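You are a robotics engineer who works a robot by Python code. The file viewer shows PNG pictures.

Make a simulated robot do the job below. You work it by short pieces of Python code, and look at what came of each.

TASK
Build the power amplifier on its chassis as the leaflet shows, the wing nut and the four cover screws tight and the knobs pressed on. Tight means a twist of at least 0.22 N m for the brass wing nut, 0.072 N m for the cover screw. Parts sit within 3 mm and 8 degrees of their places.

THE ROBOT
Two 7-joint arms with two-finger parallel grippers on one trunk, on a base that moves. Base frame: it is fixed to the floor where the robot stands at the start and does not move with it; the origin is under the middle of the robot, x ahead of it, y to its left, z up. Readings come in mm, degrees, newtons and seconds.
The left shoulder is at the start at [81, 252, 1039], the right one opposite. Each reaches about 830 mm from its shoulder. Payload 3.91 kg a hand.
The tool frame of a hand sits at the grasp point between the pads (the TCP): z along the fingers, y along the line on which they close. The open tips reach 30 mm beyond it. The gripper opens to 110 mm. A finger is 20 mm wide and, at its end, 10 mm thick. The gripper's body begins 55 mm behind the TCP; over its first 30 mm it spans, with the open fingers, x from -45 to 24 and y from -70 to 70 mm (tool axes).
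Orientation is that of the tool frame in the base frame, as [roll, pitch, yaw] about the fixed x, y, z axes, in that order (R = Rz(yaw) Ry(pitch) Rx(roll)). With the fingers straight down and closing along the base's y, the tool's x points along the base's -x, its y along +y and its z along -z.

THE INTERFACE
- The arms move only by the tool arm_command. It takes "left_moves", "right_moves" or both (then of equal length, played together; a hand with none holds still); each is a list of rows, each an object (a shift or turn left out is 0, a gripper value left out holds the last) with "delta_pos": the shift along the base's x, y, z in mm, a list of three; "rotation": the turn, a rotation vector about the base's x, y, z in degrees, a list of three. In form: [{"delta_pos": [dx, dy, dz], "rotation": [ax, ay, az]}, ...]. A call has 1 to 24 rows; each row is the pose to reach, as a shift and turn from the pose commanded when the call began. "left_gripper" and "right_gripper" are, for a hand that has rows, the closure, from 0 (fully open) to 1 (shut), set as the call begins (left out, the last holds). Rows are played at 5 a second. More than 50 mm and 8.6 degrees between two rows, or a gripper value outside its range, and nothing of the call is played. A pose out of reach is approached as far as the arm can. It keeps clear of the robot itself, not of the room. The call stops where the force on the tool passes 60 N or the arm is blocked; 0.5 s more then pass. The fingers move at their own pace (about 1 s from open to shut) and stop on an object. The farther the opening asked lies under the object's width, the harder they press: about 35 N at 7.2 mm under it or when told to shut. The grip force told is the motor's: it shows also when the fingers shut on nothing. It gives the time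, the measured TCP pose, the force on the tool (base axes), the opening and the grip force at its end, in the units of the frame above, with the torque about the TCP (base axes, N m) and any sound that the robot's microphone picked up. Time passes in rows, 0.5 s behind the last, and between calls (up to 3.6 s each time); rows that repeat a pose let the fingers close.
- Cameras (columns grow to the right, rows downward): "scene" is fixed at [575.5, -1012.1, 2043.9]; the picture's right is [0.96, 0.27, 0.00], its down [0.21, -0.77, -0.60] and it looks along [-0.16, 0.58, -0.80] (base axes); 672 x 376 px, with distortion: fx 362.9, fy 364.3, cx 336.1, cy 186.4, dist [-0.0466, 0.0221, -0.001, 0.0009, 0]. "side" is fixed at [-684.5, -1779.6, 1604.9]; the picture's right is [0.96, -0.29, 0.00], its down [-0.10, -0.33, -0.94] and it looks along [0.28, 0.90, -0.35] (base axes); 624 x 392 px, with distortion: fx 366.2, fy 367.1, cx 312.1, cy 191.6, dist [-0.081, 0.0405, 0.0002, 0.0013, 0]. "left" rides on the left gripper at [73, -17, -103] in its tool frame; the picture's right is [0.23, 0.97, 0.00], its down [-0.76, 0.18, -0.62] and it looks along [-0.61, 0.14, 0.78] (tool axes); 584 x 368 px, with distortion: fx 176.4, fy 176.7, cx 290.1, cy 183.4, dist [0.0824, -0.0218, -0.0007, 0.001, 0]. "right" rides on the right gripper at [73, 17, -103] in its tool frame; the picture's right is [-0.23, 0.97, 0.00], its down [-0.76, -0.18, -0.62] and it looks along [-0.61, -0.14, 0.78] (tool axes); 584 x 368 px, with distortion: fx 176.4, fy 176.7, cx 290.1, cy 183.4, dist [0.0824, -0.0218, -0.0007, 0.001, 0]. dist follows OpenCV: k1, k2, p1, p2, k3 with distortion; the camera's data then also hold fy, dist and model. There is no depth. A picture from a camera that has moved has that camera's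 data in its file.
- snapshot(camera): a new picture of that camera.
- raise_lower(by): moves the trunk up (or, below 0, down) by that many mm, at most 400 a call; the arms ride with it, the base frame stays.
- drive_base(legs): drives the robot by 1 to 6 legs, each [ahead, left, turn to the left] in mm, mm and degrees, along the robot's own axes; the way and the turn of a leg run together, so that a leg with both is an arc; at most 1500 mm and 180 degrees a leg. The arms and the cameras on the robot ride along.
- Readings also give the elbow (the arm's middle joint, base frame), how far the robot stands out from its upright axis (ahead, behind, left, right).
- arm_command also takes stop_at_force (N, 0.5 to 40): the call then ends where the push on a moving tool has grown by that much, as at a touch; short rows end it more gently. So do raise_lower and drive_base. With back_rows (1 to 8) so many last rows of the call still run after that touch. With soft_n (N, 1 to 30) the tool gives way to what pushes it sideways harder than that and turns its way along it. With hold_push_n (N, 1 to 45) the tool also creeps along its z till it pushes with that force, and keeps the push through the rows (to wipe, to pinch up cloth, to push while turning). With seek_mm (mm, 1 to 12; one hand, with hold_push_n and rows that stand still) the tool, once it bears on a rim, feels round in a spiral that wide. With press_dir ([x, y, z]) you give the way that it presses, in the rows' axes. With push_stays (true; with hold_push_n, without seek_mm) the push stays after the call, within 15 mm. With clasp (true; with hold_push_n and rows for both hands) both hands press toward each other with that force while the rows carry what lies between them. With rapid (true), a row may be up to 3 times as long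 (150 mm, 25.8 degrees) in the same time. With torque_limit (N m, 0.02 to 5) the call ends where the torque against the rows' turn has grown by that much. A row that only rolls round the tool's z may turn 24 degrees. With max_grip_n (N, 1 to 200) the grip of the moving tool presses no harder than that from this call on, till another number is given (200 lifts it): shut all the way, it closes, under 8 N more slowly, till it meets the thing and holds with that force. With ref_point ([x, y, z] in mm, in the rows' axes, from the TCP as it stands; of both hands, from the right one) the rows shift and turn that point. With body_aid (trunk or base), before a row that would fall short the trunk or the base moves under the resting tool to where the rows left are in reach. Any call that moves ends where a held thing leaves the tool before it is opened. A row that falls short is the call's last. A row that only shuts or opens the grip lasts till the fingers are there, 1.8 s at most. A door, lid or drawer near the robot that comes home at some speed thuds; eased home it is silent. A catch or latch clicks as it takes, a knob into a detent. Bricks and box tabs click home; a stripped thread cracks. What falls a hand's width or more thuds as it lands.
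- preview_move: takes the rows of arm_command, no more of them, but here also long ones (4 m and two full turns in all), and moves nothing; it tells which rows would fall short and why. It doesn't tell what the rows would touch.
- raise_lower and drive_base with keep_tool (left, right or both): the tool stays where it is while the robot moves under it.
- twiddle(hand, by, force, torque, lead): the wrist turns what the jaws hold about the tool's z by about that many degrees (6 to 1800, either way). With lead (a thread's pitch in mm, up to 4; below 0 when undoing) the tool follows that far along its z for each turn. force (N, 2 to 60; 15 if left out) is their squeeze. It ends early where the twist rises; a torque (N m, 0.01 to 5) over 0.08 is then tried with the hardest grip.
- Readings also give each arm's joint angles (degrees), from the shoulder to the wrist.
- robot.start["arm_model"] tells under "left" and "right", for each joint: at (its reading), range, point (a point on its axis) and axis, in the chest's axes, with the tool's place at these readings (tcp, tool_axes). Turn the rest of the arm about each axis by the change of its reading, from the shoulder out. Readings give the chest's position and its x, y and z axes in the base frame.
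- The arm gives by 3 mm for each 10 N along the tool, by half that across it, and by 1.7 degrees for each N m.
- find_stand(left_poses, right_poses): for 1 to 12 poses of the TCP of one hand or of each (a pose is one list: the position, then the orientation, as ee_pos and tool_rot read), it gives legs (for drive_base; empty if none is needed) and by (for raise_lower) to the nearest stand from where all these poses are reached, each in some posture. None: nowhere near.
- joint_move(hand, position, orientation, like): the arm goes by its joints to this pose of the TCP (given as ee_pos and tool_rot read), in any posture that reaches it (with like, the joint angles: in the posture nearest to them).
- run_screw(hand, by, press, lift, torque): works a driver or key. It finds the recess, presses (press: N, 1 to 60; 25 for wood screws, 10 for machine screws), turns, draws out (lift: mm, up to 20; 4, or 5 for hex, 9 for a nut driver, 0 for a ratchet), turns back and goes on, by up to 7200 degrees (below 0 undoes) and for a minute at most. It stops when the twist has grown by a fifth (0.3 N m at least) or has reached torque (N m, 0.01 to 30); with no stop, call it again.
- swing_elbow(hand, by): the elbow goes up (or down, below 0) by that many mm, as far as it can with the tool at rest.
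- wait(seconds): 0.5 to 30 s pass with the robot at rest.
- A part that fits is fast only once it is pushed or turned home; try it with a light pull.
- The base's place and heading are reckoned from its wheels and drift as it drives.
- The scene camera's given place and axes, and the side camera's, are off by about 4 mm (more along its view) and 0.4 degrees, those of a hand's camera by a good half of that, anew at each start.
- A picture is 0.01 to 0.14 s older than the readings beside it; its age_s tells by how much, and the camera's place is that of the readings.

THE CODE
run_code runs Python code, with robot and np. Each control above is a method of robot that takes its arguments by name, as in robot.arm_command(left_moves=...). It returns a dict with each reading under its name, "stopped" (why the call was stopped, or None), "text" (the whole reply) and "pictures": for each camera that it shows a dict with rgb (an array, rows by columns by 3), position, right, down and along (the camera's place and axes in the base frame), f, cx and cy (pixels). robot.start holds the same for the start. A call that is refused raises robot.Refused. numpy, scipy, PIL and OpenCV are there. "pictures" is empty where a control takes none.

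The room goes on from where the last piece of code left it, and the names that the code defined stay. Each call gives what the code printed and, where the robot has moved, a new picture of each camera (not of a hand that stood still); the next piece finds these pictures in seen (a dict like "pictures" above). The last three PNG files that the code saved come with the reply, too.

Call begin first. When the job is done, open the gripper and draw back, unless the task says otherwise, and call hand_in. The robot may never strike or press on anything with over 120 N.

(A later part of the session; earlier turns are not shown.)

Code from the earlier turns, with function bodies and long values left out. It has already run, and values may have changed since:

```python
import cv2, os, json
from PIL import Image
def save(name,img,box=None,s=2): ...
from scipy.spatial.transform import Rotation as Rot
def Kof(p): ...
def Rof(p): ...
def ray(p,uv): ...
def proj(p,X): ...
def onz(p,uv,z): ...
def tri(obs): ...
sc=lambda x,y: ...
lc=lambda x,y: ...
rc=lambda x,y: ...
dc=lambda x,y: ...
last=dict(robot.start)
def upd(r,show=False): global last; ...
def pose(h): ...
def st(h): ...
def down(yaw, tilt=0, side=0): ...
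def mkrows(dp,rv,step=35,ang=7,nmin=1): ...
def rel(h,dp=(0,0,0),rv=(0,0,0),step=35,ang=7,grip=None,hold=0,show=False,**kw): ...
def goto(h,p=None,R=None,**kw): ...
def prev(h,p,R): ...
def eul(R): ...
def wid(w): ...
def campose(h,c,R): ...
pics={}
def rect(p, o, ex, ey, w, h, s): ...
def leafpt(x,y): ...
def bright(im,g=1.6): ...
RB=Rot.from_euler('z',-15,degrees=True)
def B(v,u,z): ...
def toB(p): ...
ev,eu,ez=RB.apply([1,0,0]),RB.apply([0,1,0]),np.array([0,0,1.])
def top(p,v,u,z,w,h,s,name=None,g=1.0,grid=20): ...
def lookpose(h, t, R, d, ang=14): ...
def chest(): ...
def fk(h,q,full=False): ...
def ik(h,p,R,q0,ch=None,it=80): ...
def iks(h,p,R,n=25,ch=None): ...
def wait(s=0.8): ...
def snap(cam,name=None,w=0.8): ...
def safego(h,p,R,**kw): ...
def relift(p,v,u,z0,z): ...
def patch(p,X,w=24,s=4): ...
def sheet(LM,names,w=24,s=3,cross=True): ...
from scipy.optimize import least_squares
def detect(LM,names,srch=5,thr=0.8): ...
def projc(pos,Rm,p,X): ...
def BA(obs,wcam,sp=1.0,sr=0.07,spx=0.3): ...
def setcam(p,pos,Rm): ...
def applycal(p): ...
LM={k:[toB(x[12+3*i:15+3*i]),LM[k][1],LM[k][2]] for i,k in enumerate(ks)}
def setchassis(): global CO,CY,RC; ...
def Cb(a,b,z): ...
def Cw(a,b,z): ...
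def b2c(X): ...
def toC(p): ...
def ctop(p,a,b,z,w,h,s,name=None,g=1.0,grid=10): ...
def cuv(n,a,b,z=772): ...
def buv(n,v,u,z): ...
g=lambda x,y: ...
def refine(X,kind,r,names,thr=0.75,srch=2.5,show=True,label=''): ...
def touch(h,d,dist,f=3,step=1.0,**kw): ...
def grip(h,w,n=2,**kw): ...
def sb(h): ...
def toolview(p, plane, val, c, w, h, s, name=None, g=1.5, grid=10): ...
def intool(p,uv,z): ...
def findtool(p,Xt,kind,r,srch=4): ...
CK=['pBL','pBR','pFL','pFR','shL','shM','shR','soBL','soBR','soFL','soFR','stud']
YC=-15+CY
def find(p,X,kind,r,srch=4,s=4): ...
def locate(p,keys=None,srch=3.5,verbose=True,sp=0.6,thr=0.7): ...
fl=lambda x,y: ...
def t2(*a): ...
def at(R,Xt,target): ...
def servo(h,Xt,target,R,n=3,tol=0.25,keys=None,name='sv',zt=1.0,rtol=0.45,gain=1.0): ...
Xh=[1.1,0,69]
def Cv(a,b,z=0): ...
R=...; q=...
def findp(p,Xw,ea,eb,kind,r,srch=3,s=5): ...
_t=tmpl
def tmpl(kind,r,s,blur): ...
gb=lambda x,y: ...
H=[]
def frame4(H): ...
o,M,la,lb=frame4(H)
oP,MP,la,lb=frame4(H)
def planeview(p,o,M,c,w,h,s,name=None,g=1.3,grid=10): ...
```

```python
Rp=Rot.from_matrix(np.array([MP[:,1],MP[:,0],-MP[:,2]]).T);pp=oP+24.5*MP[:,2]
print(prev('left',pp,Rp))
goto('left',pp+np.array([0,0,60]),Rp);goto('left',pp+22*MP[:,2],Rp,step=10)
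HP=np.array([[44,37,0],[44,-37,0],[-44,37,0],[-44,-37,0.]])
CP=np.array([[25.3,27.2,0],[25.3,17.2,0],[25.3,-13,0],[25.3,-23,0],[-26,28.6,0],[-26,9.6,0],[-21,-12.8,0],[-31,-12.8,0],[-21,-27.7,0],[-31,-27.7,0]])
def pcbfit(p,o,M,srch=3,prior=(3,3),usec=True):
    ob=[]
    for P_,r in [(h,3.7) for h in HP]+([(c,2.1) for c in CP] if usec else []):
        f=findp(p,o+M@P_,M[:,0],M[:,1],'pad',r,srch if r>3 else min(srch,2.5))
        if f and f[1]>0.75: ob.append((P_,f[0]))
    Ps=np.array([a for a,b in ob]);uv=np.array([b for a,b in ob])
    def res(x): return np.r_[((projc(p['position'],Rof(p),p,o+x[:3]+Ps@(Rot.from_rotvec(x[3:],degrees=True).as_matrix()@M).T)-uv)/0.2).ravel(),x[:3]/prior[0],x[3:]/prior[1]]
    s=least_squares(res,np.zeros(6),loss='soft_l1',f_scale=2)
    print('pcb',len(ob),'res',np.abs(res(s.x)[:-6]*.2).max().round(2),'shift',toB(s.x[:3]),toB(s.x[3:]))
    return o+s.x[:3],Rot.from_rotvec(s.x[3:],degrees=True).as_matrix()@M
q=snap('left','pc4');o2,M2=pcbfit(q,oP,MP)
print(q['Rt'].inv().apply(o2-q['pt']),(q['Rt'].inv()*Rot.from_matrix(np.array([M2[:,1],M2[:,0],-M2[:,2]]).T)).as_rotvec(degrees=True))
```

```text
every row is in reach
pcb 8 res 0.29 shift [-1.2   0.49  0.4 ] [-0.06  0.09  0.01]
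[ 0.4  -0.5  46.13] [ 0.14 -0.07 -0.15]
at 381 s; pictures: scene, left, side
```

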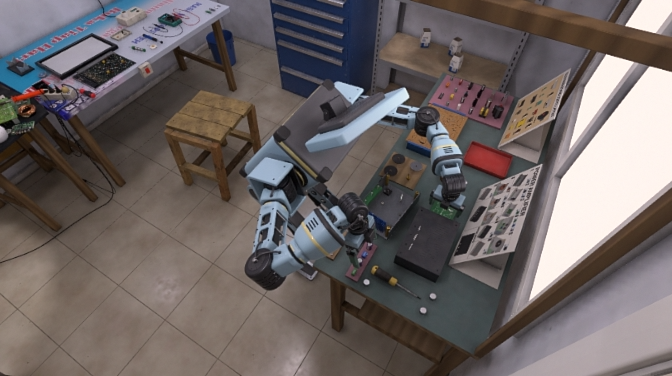

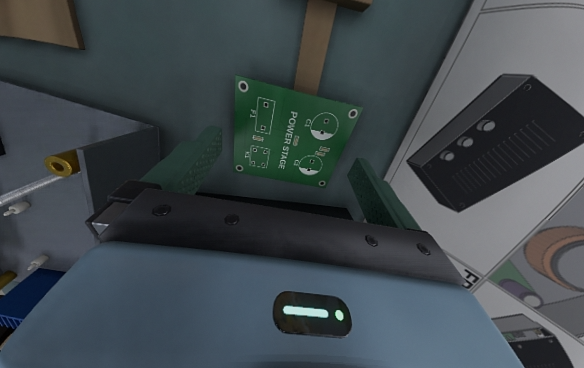

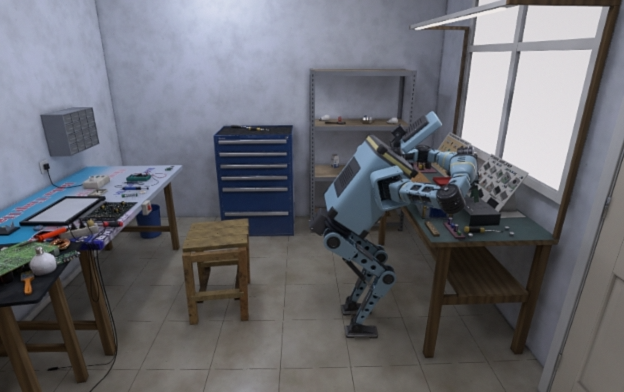

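```python
r=rel('left',q['Rt'].apply([0.4,-0.5,46.13-24.5]),step=1.5,stop_at_force=3);sb('left')
grip('left',0,3,max_grip_n=16);sb('left')
def pcbintool(q,z=24.5):
    M0=q['Rt'].as_matrix()@np.array([[0,1,0],[1,0,0],[0,0,-1.]]).T
    o2,M2=pcbfit(q,q['pt']+q['Rt'].apply([0,0,z]),M0)
    Xt=q['Rt'].inv().apply(o2-q['pt']);Rin=q['Rt'].inv()*Rot.from_matrix(M2)
    print(Xt,(q['Rt'].inv()*Rot.from_matrix(np.array([M2[:,1],M2[:,0],-M2[:,2]]).T)).as_rotvec(degrees=True));return Xt,Rin
pcbintool(snap('left','pc5'))
rel('left',[0,0,25],step=5);sb('left')
Xp,Rin=pcbintool(snap('left','pc6'))
```

```text
left B [786.97 131.15 793.6 ] C [193.13 139.08 793.6 ] rot [180.  -11.2  72.1] F [-0.59  0.26 -0.2 ] T [0. 0. 0.] w 110.1 g 0.1 q [128  18 -98  72  87 -92 -38]
left B [786.92 131.35 793.3 ] C [193.05 139.26 793.3 ] rot [179.9 -11.2  72.5] F [ 0.66 -0.13  0.1 ] T [-0.04  0.02  0.  ] w 99.6 g 13.5 q [128  18 -98  72  87 -92 -38]
pcb 8 res 0.31 shift [ 0.02 -0.05  0.39] [-0.2   0.27 -0.12]
[ 0.02  0.02 24.1 ] [ 0.23 -0.21  0.16]
left B [787.89 131.19 819.2 ] C [194.04 139.25 819.2 ] rot [179.9 -11.2  72.5] F [ 0.57 -0.57 -1.3 ] T [-0.01 -0.   -0.01] w 99.6 g 13.2 q [129  18 -97  72  88 -94 -38]
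pcb 8 res 0.32 shift [ 0.02 -0.06  0.4 ] [-0.22  0.28 -0.12]
[ 0.02  0.03 24.1 ] [ 0.24 -0.23  0.17]
at 388 s; pictures: scene, left, side
```

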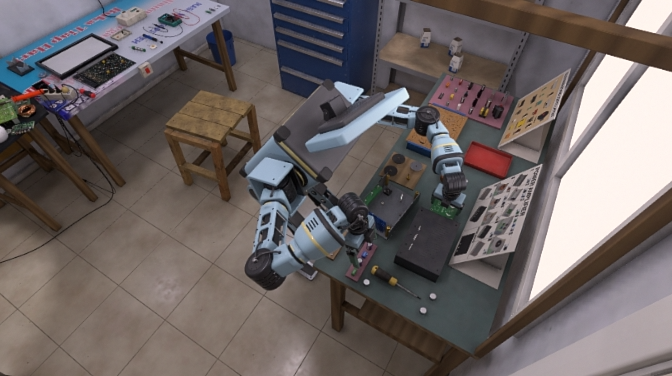

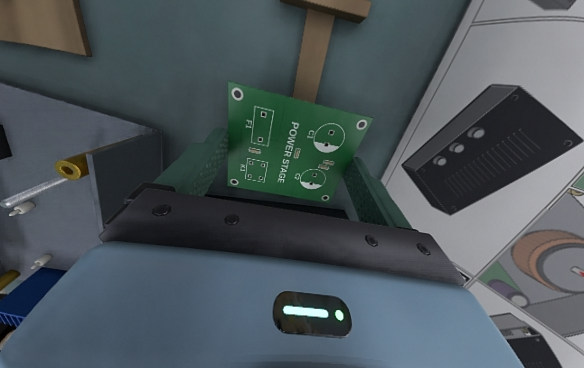

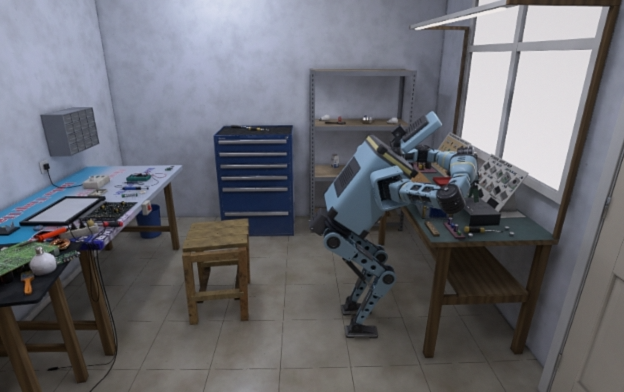

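```python
PC=np.mean([b2c(LM[k][0]) for k in('soBL','soBR','soFL','soFR')],0);print(PC)
R=Rot.from_euler('z',YC,degrees=True)*Rin.inv()
goto('left',B(780,140,920),down(-108));goto('left',at(R,Xp,Cw(12.5,PC[1],895)),R);sb('left')
goto('left',at(R,Xp,Cw(12.5,PC[1],848)),R,step=15)
q=servo('left',Xp,Cw(12.5,PC[1],846),R,2,tol=0.7,rtol=0.35)
r=rel('left',[0,0,-50],step=4,stop_at_force=3);sb('left')
q=servo('left',Xp,Cw(14,PC[1],794),R,1,tol=0.7,rtol=0.35);pcbintool(q)
save('a.png',bright(q['rgb'],1.5),(150,30,450,230),4.5)
```

```text
[ 15.77 -28.27 779.46]
left B [582.66  -7.76 919.2 ] C [ 11.17 -28.04 919.2 ] rot [179.7  -0.1  66.5] F [ 0.87  0.23 -0.1 ] T [-0.02 -0.01 -0.02] w 99.6 g 13.0 q [140  13 -86 107 105 -93  -4]
located ['shL', 'shM', 'soBL'] [-0.24 -0.34  0.32] res px 0.44
 err C [-0.09  1.18 -2.64] rot [ 0.03  0.13 -0.06]
located ['shL', 'shM', 'soBL'] [ 0.13 -0.45  0.49] res px 0.59
 err C [-0.25 -0.21 -0.42] rot [-0.04  0.07 -0.09]
left B [585.56  -6.98 821.1 ] C [ 13.92 -26.85 821.1 ] rot [179.7  -0.4  67. ] F [ 0.19  0.46 -0.4 ] T [0.01 0.   0.01] w 99.6 g 13.7 q [132  13 -95 110  95 -85  -2]
no landmarks
 err C [ 0.3  -1.42 -2.52] rot [-0.1   0.12 -0.07]
no landmarks
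 err C [0.82 0.57 0.62] rot [-0.06  0.09 -0.12]
pcb 8 res 0.29 shift [ 0.02 -0.02  0.36] [-0.21  0.25 -0.17]
[-0.02  0.02 24.14] [ 0.22 -0.24  0.17]
at 399 s; pictures: scene, left, side, a.png
```

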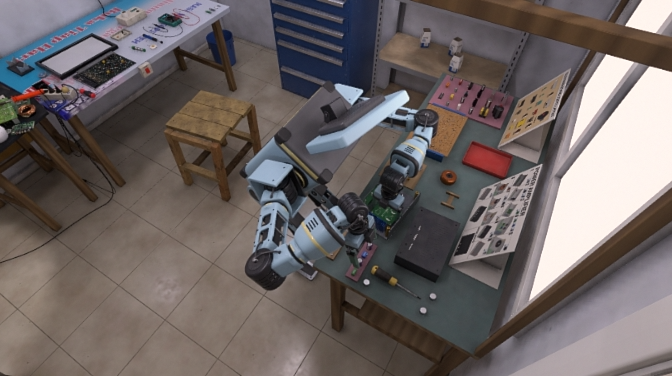

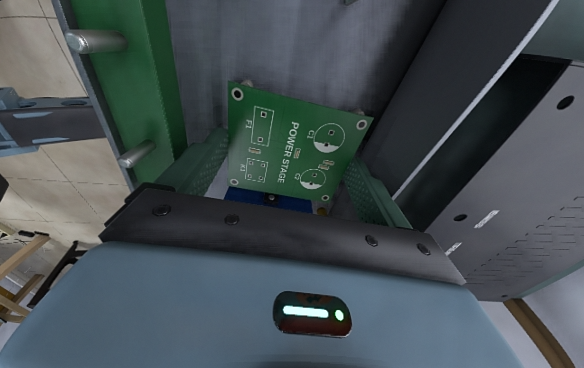

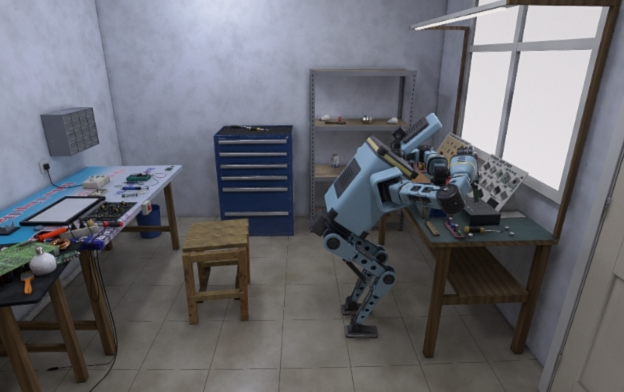

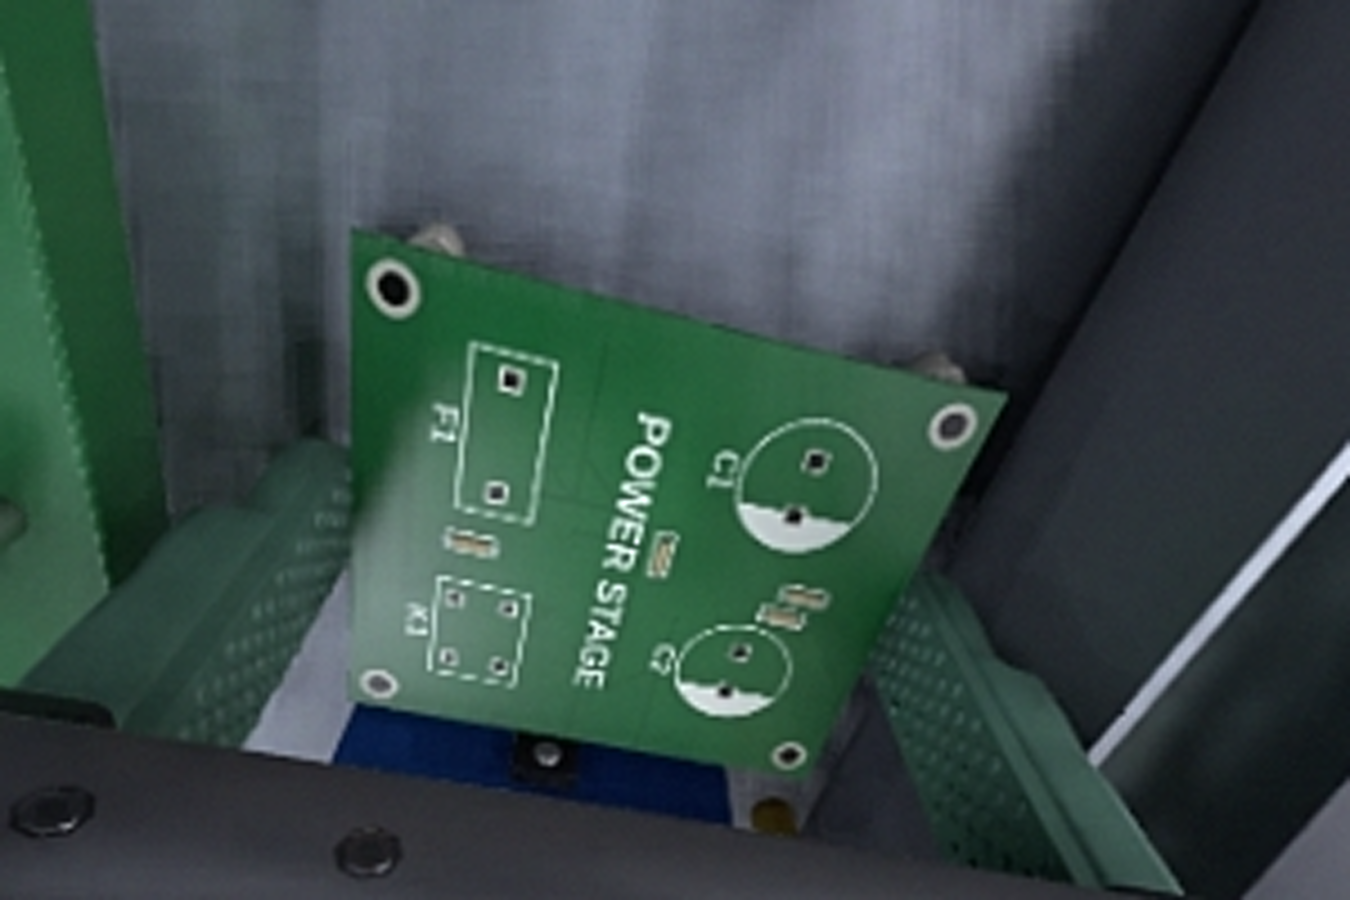

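```python
K2=CK+['h1','h2','h3','h4','h5']
q=servo('left',Xp,Cw(PC[0]-0.2,PC[1],790.5),R,3,tol=0.4,keys=K2)
r=touch('left',[0,0,-1],12,3,0.6);sb('left');print('board top',pose('left')[0][2]-24.1)
q=snap('left','t3');locate(q,K2);X2,_=pcbintool(q);print(toC(q['pt']+q['Rt'].apply(X2)))
save('a.png',bright(q['rgb'],1.5),(150,30,450,230),4.5)
```

```text
located ['h1', 'h2'] [-0.19 -0.81  0.17] res px 0.08
 err C [ 2.5   1.45 -3.03] rot [-0.07  0.09 -0.07]
located ['h1', 'h2'] [ 0.15 -0.99 -0.25] res px 0.05
 err C [0.99 0.22 0.05] rot [-0.1   0.11 -0.12]
located ['h1', 'h2'] [-0.4  -1.25  0.1 ] res px 0.06
 err C [-0.62  0.29  0.29] rot [-0.07  0.11 -0.06]
located ['h1', 'h2'] [-0.34 -0.65  0.06] res px 0.03
 err C [-0.27 -0.09  0.02] rot [-0.07  0.11 -0.08]
STOPPED: stopped in row 19 (left hand): the force on the tool changed by as much as was asked; the commanded pose now lies on the row's line, as far along as the tool got
  >> heard: snap
left B [586.29  -8.55 804.9 ] C [ 14.87 -28.29 804.9 ] rot [179.8  -0.3  66.9] F [-0.82 -0.01  0.3 ] T [-0.05  0.08  0.  ] w 99.6 g 13.4 q [131  13 -96 109  93 -84  -2]
board top 780.8
located ['soBL', 'soBR', 'h2'] [-0.19 -0.08  0.02] res px 0.72
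pcb 4 res 0.03 shift [-0.07 -0.27 -0.15] [-0.22  0.59 -0.33]
[-0.27 -0.03 24.65] [ 0.55 -0.3   0.33]
[ 14.86 -28.45 780.51]
at 408 s; pictures: scene, left, side, a.png
```

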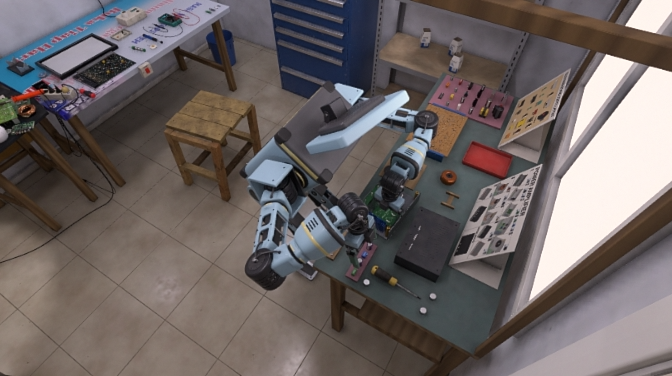

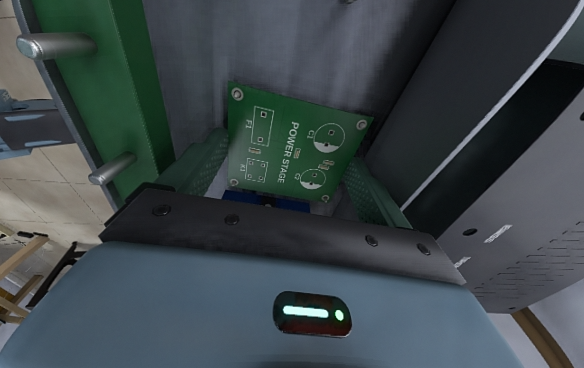

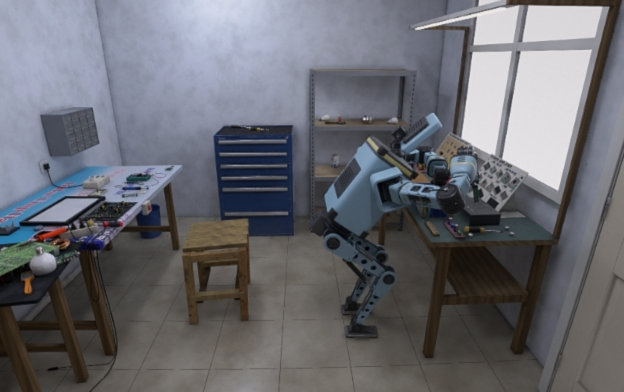

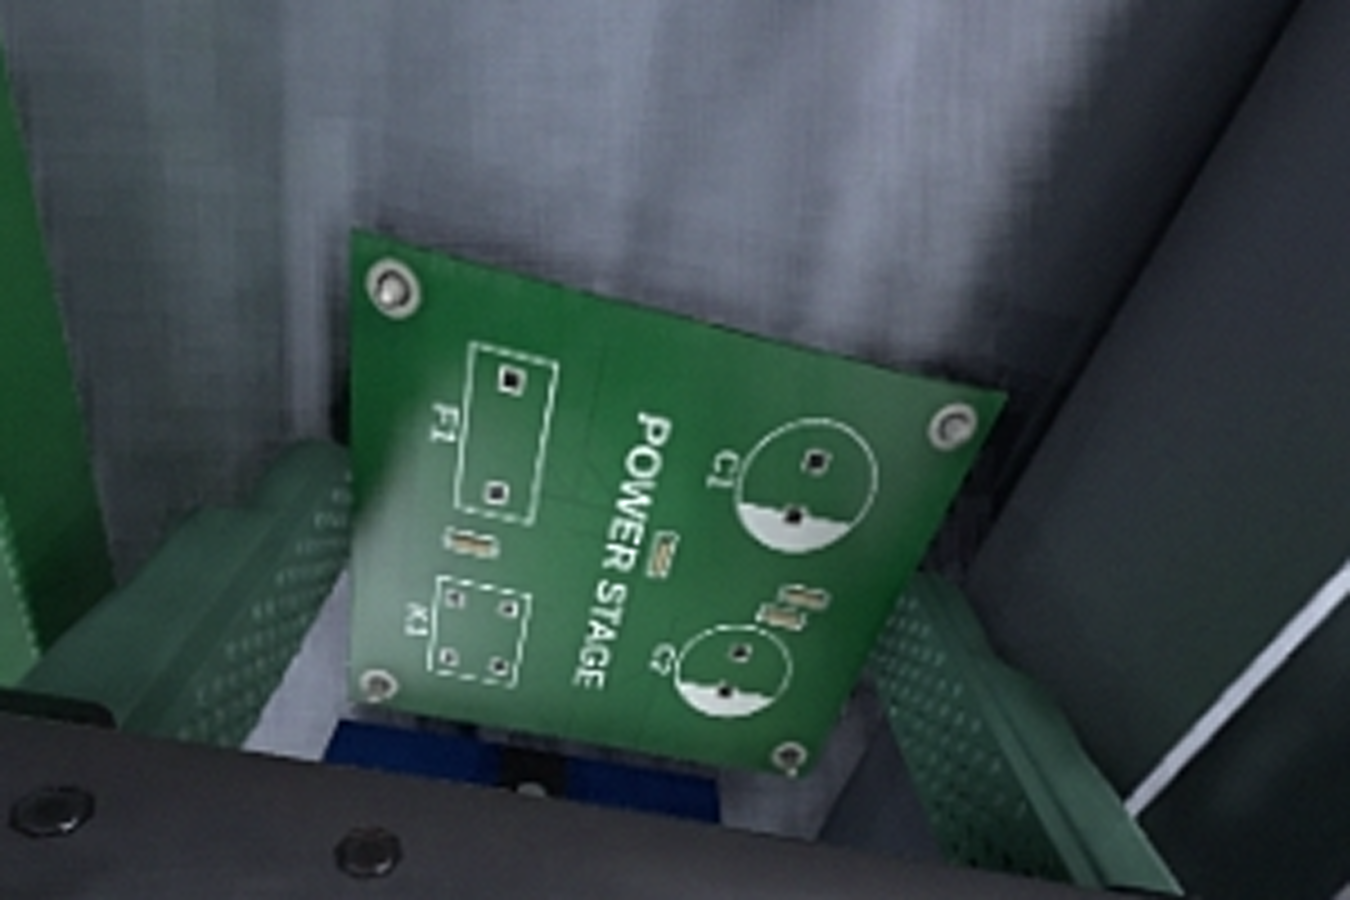

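```python
d=Cv(-1.0,0).tolist()
upd(robot.arm_command(left_moves=[dict(delta_pos=[0,0,0]),dict(delta_pos=d),dict(delta_pos=d)],left_gripper=wid(103.6)));sb('left')
r=rel('left',[0,0,10],step=2,stop_at_force=5);sb('left')
r=rel('left',Cv(-2.5,0,0));r=rel('left',[0,0,70],step=10);sb('left')
for k in('soBL','soBR','soFL','soFR'): CK.remove(k);LM.pop(k)
LM.pop('rp')
K2=CK+['h1','h2','h3','h4','h5']
ea,eb=Cv(1,0),Cv(0,1);MC=np.array([ea,eb,ez]).T
for i,y in enumerate([-90,-40,10]):
    R=down(YC+y,0);goto('left',lookpose('left',Cw(15,-28,781),R,205,12),R,grip=0)
    q=snap('left','v3%d'%i);locate(q,K2);o2,M2=pcbfit(q,Cw(PC[0],PC[1],781),MC,prior=(2,0.5));print(toC(o2))
ctop(q,15,-28,781,120,120,8,'a.png',1.4);
```

```text
left B [586.02  -8.31 805.  ] C [ 14.57 -28.09 805.  ] rot [179.8  -0.3  66.9] F [-0.35 -0.61  0.  ] T [ 0.    0.   -0.01] w 103.6 g 0.1 q [131  13 -96 110  93 -84  -2]
left B [586.49  -8.91 813.9 ] C [ 15.12 -28.62 813.9 ] rot [179.8  -0.3  66.9] F [ 0.19  0.46 -0.2 ] T [-0.   -0.02 -0.03] w 103.6 g 0.0 q [132  13 -95 110  94 -85  -2]
left B [583.97  -7.62 884.3 ] C [ 12.44 -27.7  884.3 ] rot [179.8  -0.3  67. ] F [-0.03  0.51  0.1 ] T [ 0.02 -0.   -0.05] w 103.6 g 0.1 q [137  13 -89 109 102 -90  -3]
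located ['pBR', 'shM', 'shR', 'h1', 'h2', 'h3'] [-0.12 -1.14 -0.03] res px 0.32
pcb 4 res 0.07 shift [-0.03 -0.34 -0.69] [ 0.07  0.02 -0.04]
[ 15.79 -28.61 780.31]
located ['pBL', 'pBR', 'pFR', 'stud', 'h1', 'h2'] [-1.73  0.73 -0.21] res px 0.34
pcb 6 res 0.34 shift [ 0.05 -0.36 -1.05] [ 0.06 -0.09 -0.09]
[ 15.87 -28.62 779.95]
located ['pBR', 'pFL', 'stud', 'h5'] [-0.73 -0.42 -0.62] res px 0.34
pcb 5 res 0.23 shift [ 0.66  0.03 -2.02] [-0.06 -0.18  0.06]
[ 16.42 -28.14 778.98]
at 421 s; pictures: scene, left, side, a.png
```

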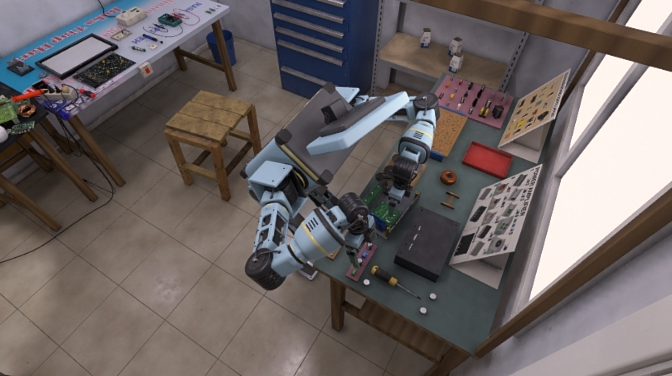

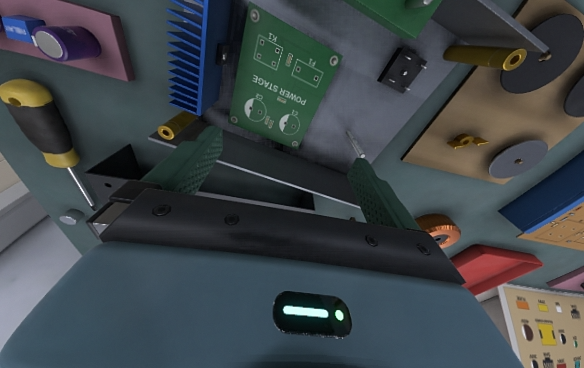

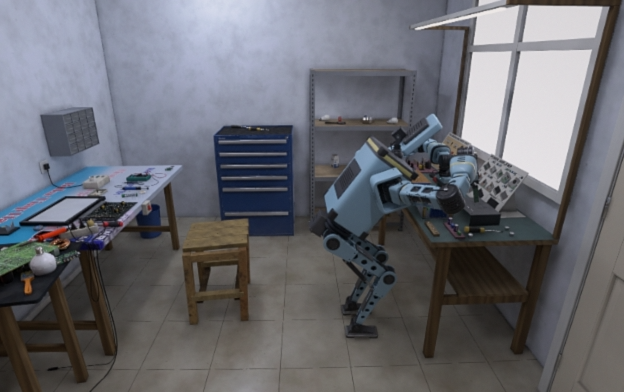

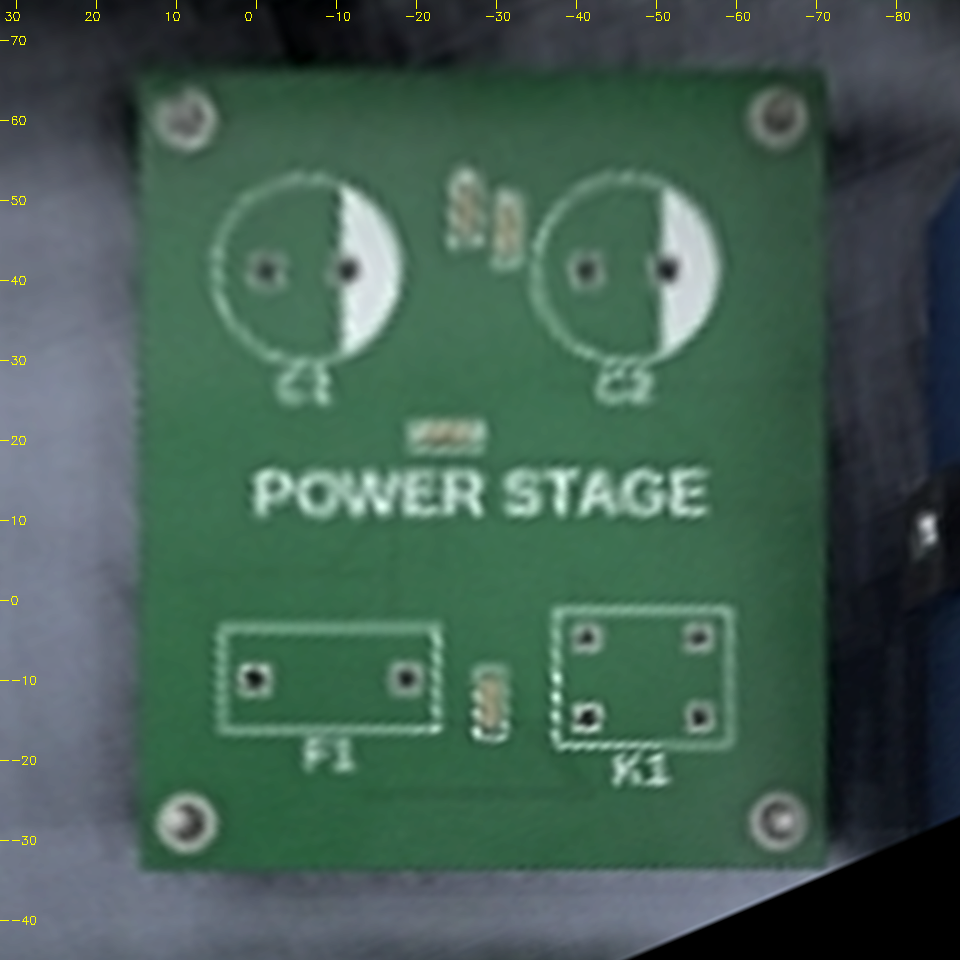

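```python
hn=['c1a','c1b','c2a','c2b','f1a','f1b','k1a','k1b','k1c','k1d']
for n,P_ in zip(hn,CP):
    LM[n]=[refine(Cb(PC[0]+P_[0],PC[1]+P_[1],780.5),'pad',2.0,['v30','v31','v32','t3'],0.6,label=n),'pad',2.0]
goto('left',B(620,100,980),down(-15,10));goto('left',B(650,380,1000),down(-15,10))
ims=[]
for i,(y,t,s,d,u) in enumerate([(-15,0,0,175,-200),(-15,0,0,175,-280),(-15,30,0,190,-240),(60,10,0,190,-250)]):
    R=down(y,t,s);p=lookpose('right',B(595,u,785),R,d,15);p[2]=max(p[2],858);print(toB(p))
    if safego('right',p,R):
        q=snap('right','fo%d'%i);locate(q)
Image.fromarray(np.vstack([top(pics['fo%d'%i],595,-240,790,180,70,7,None,1.5,10) for i in (0,1)])).save('a.png')
save('b.png',bright(pics['fo2']['rgb'],1.4)[::-1,::-1],(150,190,450,330),5)
Image.fromarray(top(pics['fo3'],595,-240,790,180,70,7,None,1.5,10)).save('c.png')
```

```text
c1a 3 B [615.95  14.24 781.21] C [ 40.91  -1.43 781.21] rms 0.15
c1b too few
c2a 3 B [610.16 -25.19 781.52] C [ 40.9  -41.29 781.52] rms 0.09
c2b too few
f1a 3 B [565.74  23.15 781.54] C [-10.06   0.09 781.54] rms 0.07
f1b 3 B [563.01   4.4  781.62] C [-10.04 -18.85 781.62] rms 0.12
k1a 3 B [564.72 -18.48 781.69] C [ -5.03 -41.25 781.69] rms 0.18
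k1b 3 B [554.84 -17.18 781.66] C [-14.99 -41.39 781.66] rms 0.16
k1c 3 B [562.39 -32.26 781.32] C [ -5.33 -55.22 781.32] rms 0.59
k1d 3 B [552.81 -30.81 782.64] C [-15.02 -55.17 782.64] rms 0.21
[ 622.71 -217.    858.  ]
located ['capA', 'capB', 'h2', 'pBR', 'c1a', 'c2a'] [-0.88 -0.57  0.5 ] res px 0.79
[ 622.71 -297.    858.  ]
located ['capA', 'capB', 'h3', 'h4'] [-1.36 -1.27 -0.02] res px 0.6
[ 575.37 -257.    866.65]
SKIP right hand would fall short: row 1 (row 1: joint 4 at its end (1 is at the shoulder); short by 15.0 mm and 7.0 degrees; the last pose is in reach with the trunk moved by -150.0 mm; with body_aid the robot looks for a place from which the rows are in reach)
[ 613.87 -245.24  868.44]
located ['capA', 'capB'] [ 0.49 -1.02 -0.22] res px 0.13
Traceback (most recent call last):
  File "code64", line 11, in <module>
    save('b.png',bright(pics['fo2']['rgb'],1.4)[::-1,::-1],(150,190,450,330),5)
                        ~~~~^^^^^^^
KeyError: 'fo2'
at 432 s; pictures: scene, right, left, side, a.png
```

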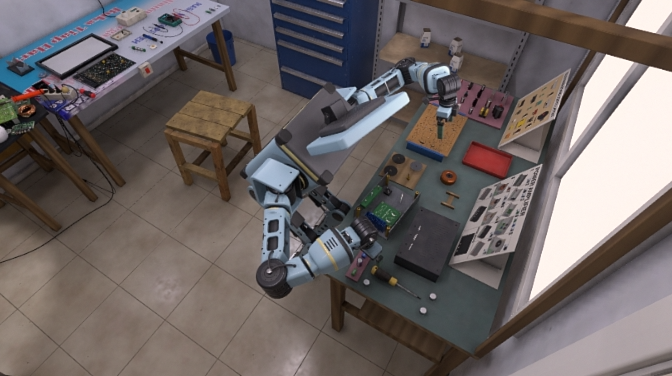

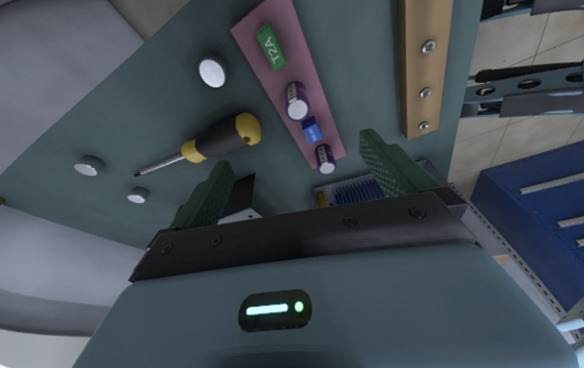

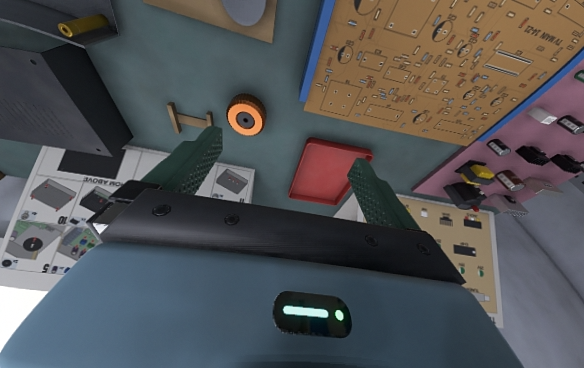

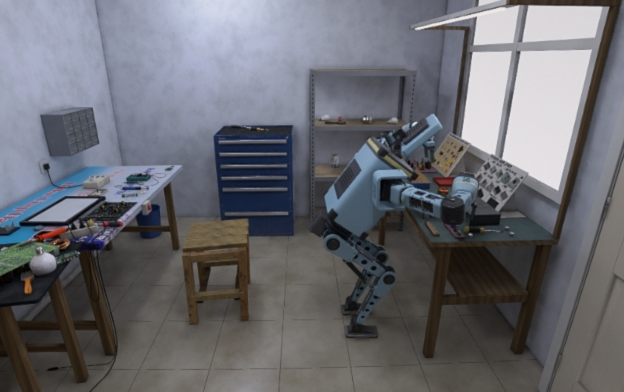

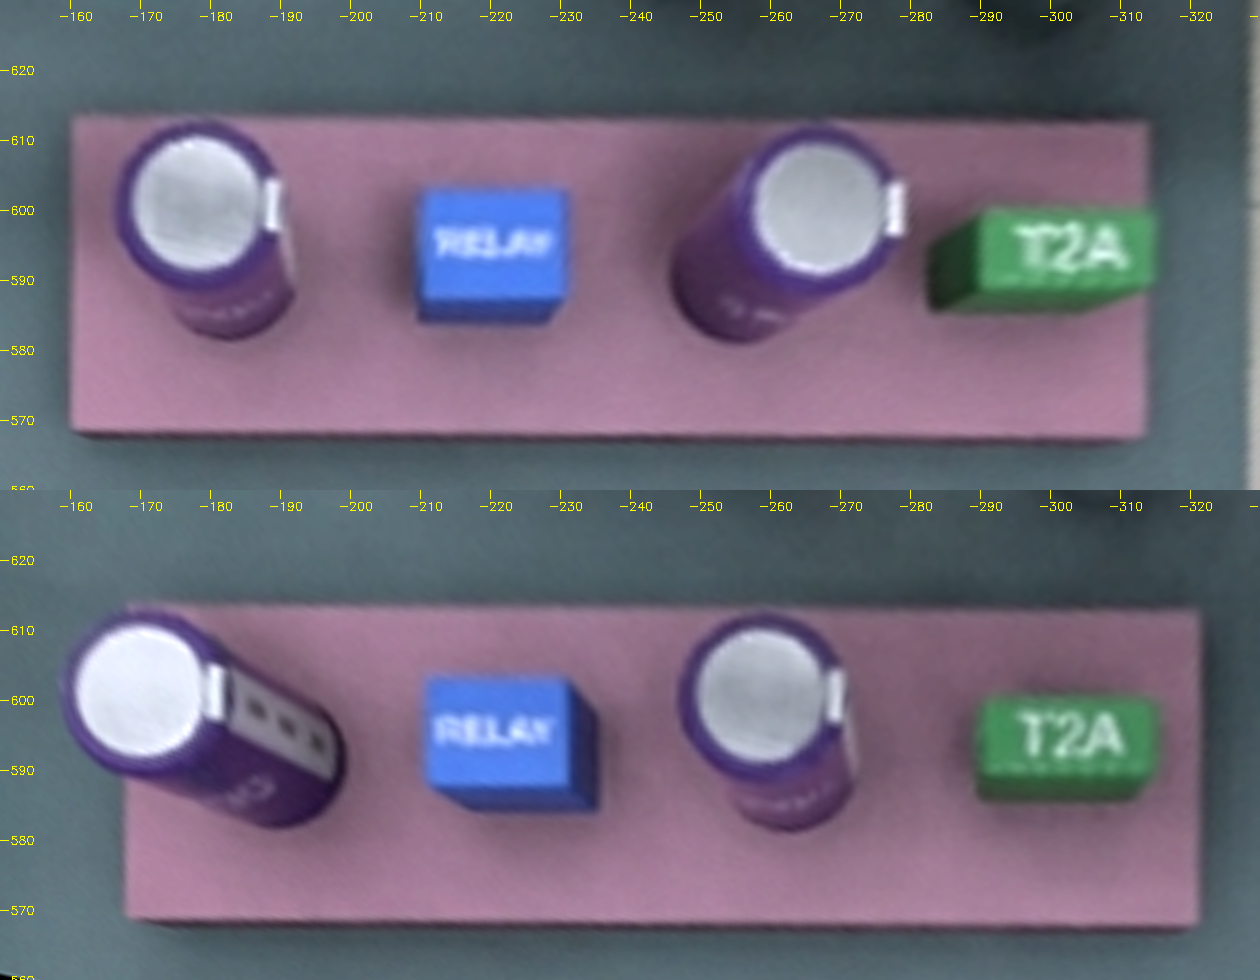

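```python
g0=lambda x,y:(630-y/7,-150-x/7,790); g1=lambda x,y:(630-(y-490)/7,-150-x/7,790)
for n,a,b in [('relay BL',(422,188),(424,677)),('relay BR',(567,189),(569,678)),('relay FL',(421,298),(424,786)),('relay FR',(566,299),(569,787)),('fuse BL',(981,207),(980,695)),('fuse BR',(1156,209),(1157,697)),('fuse FL',(980,290),(980,777)),('foam BL',(71,116),(125,604)),('foam FR',(1147,436),(1200,924)),('capA',(197,203),(140,692)),('capB',(817,208),(762,695))]:
    X,e=tri([buv('fo0',*g0(*a)),buv('fo1',*g1(*b))]);print(n,toB(X),e)
for n,(a,b) in dict(c1a=(41,-1.3),c2a=(41,-41.3),f1a=(-10,0.15),f1b=(-10,-18.85),k1a=(-5,-41.3),k1b=(-15,-41.3),k1c=(-5,-55.3),k1d=(-15,-55.3)).items(): LM[n][0]=Cb(a-0.03,b,781.4)
LM.pop('c1b');LM.pop('c2b');LM.pop('capA');LM.pop('capB')
PK=['c1a','c2a','f1a','f1b','k1a','k1b','k1c','k1d']
Image.fromarray(top(pics['fo3'],595,-240,788,180,70,7,None,1.5,10)).save('c.png')
```

```text
relay BL [ 603.43 -210.32  789.34] [0.07 0.07]
relay BR [ 603.28 -231.11  789.36] [0.07 0.07]
relay FL [ 587.81 -210.19  789.02] [0.14 0.14]
relay FR [ 587.66 -231.03  789.04] [0.14 0.14]
fuse BL [ 600.45 -289.97  790.38] [0.14 0.14]
fuse BR [ 600.36 -315.32  789.77] [0.14 0.14]
fuse FL [ 588.77 -289.99  790.08] [0.21 0.21]
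foam BL [ 621.1  -155.45  770.59] [0.17 0.17]
foam FR [ 570.16 -325.91  771.45] [0.2 0.2]
capA [ 595.85 -180.41  806.53] [0.03 0.03]
capB [ 595.52 -260.74  805.95] [0.16 0.16]
at 432 s; pictures: c.png
```

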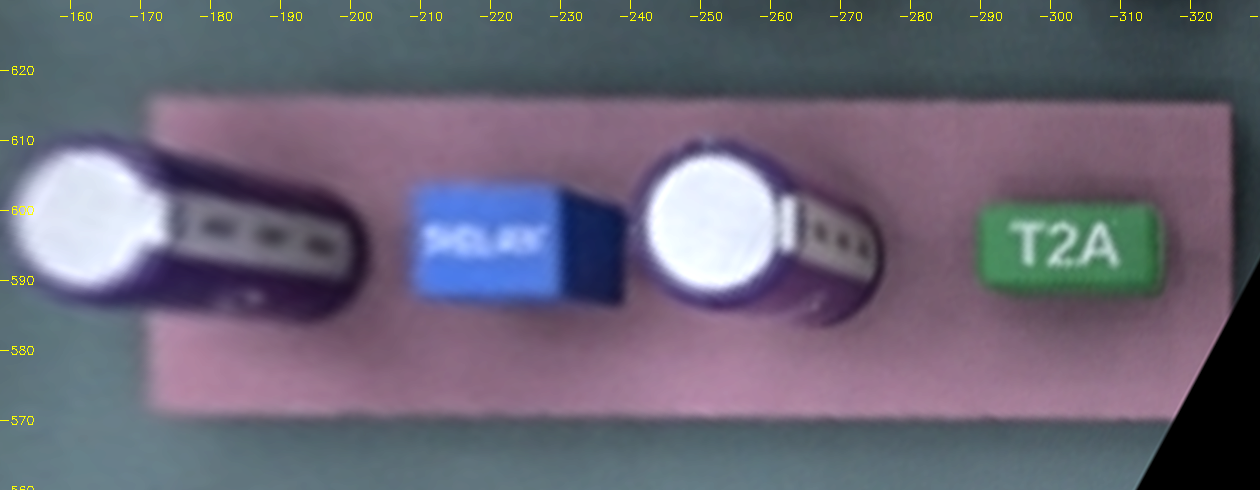

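```python
Rf=down(74.6)
goto('right',B(594.7,-302.6,850),Rf,grip=wid(26));goto('right',B(594.7,-302.6,828),Rf)
q=snap('right','fu0');zt_=toB(q['pt'])[2]-789.3;print(toB(q['pt']),zt_);sb('right')
toolview(q,'z',zt_,(0,0),50,50,16,'a.png',1.8,5);
```

```text
[ 594.06 -303.03  828.19] 38.89120303287007
right B [ 594.66 -302.91  828.2 ] C [  65.91 -318.31  828.2 ] rot [ 179.8   -0.1 -105.7] F [-0.07  1.02 -0.1 ] T [ 0.03  0.01 -0.02] w 45.0 g 0.0 q [123  68 -83 127  92 -94 -30]
at 434 s; pictures: scene, right, side, a.png
```

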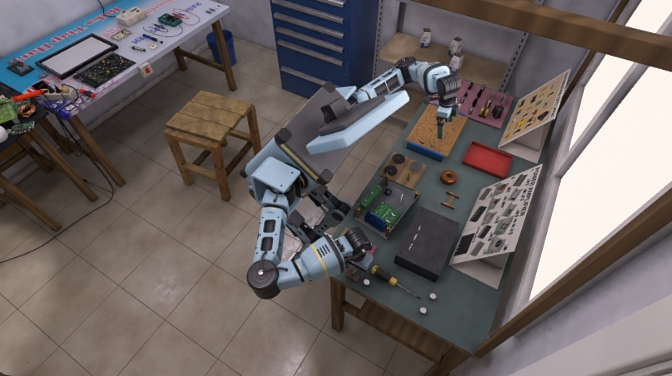

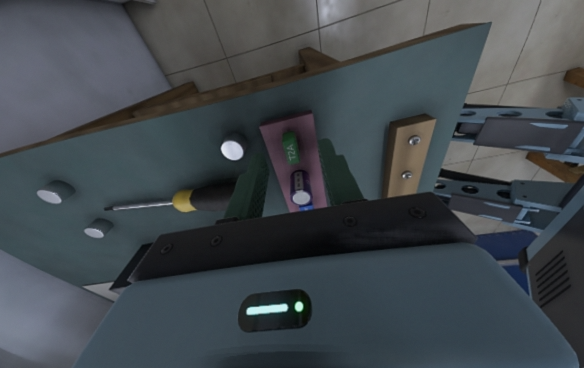

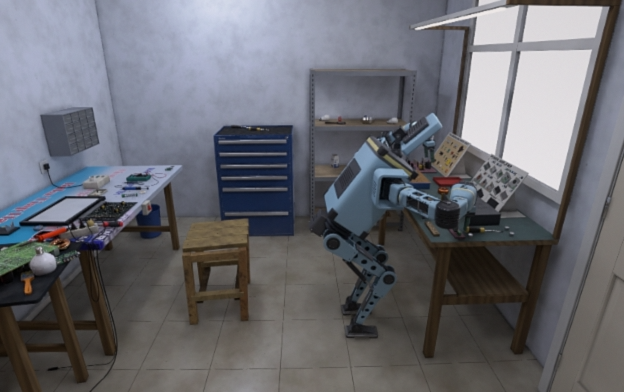

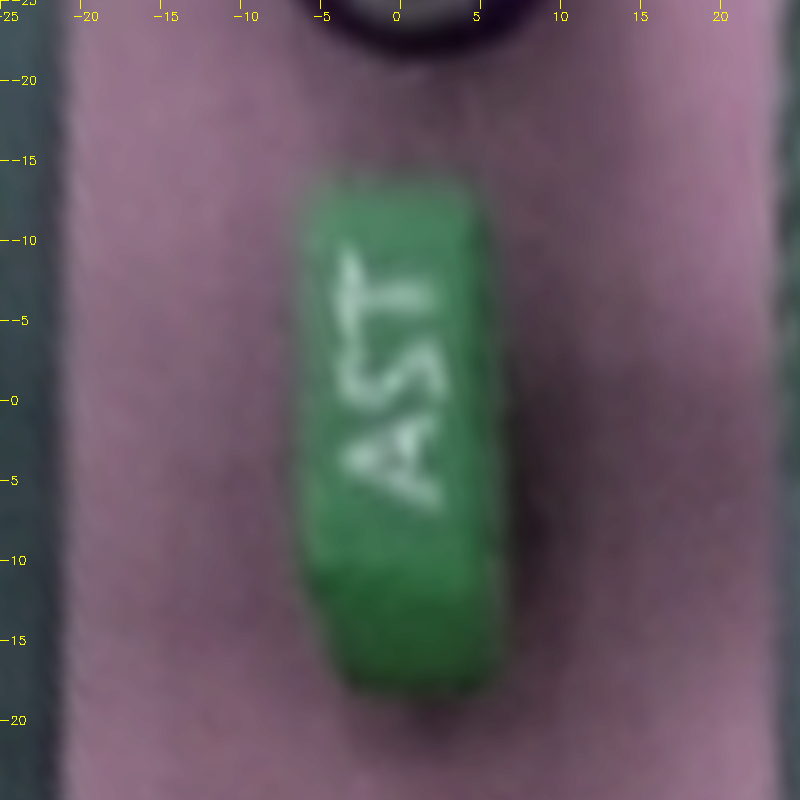

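```python
grip('right',24,4);print(last['right_width'])
rel('right',q['Rt'].apply([-1.2,-0.3,0]),[0,0,0.3])
r=touch('right',[0,0,-1],23,4,2);sb('right')
grip('right',0,3,max_grip_n=30);qa=snap('right','fu1');zt_=toB(qa['pt'])[2]-789.3;sb('right');print(zt_)
r=rel('right',[0,0,12],step=1.5,stop_at_force=8);sb('right');rel('right',[0,0,28],step=8);q=snap('right','fu2')
Image.fromarray(np.hstack([toolview(x_,'z',zt_,(0,0),40,50,16,None,1.8,5) for x_ in(qa,q)])).save('a.png')
toolview(q,'x',12.5,(0,25),50,40,16,'b.png',1.8,5);
```

```text
24.2
right B [ 595.43 -300.74  804.  ] C [  66.35 -316.05  804.  ] rot [ 179.8   -0.1 -105.7] F [ 0.33  0.71 -0.8 ] T [-0.01  0.01  0.03] w 24.2 g 0.0 q [120  68 -84 127  89 -92 -30]
right B [ 595.33 -300.77  804.1 ] C [  66.26 -316.09  804.1 ] rot [ 179.8   -0.1 -105.7] F [ 0.37 -0.21  0.9 ] T [ 0.02 -0.01  0.03] w 10.8 g 27.4 q [120  68 -84 127  89 -92 -30]
15.06153849534951
right B [ 595.38 -300.96  815.6 ] C [  66.34 -316.28  815.6 ] rot [ 179.8   -0.1 -105.7] F [ 0.13 -0.48 -0.2 ] T [-0.01 -0.02 -0.01] w 10.8 g 27.7 q [121  68 -83 127  90 -93 -30]
at 445 s; pictures: scene, right, side, a.png, b.png
```

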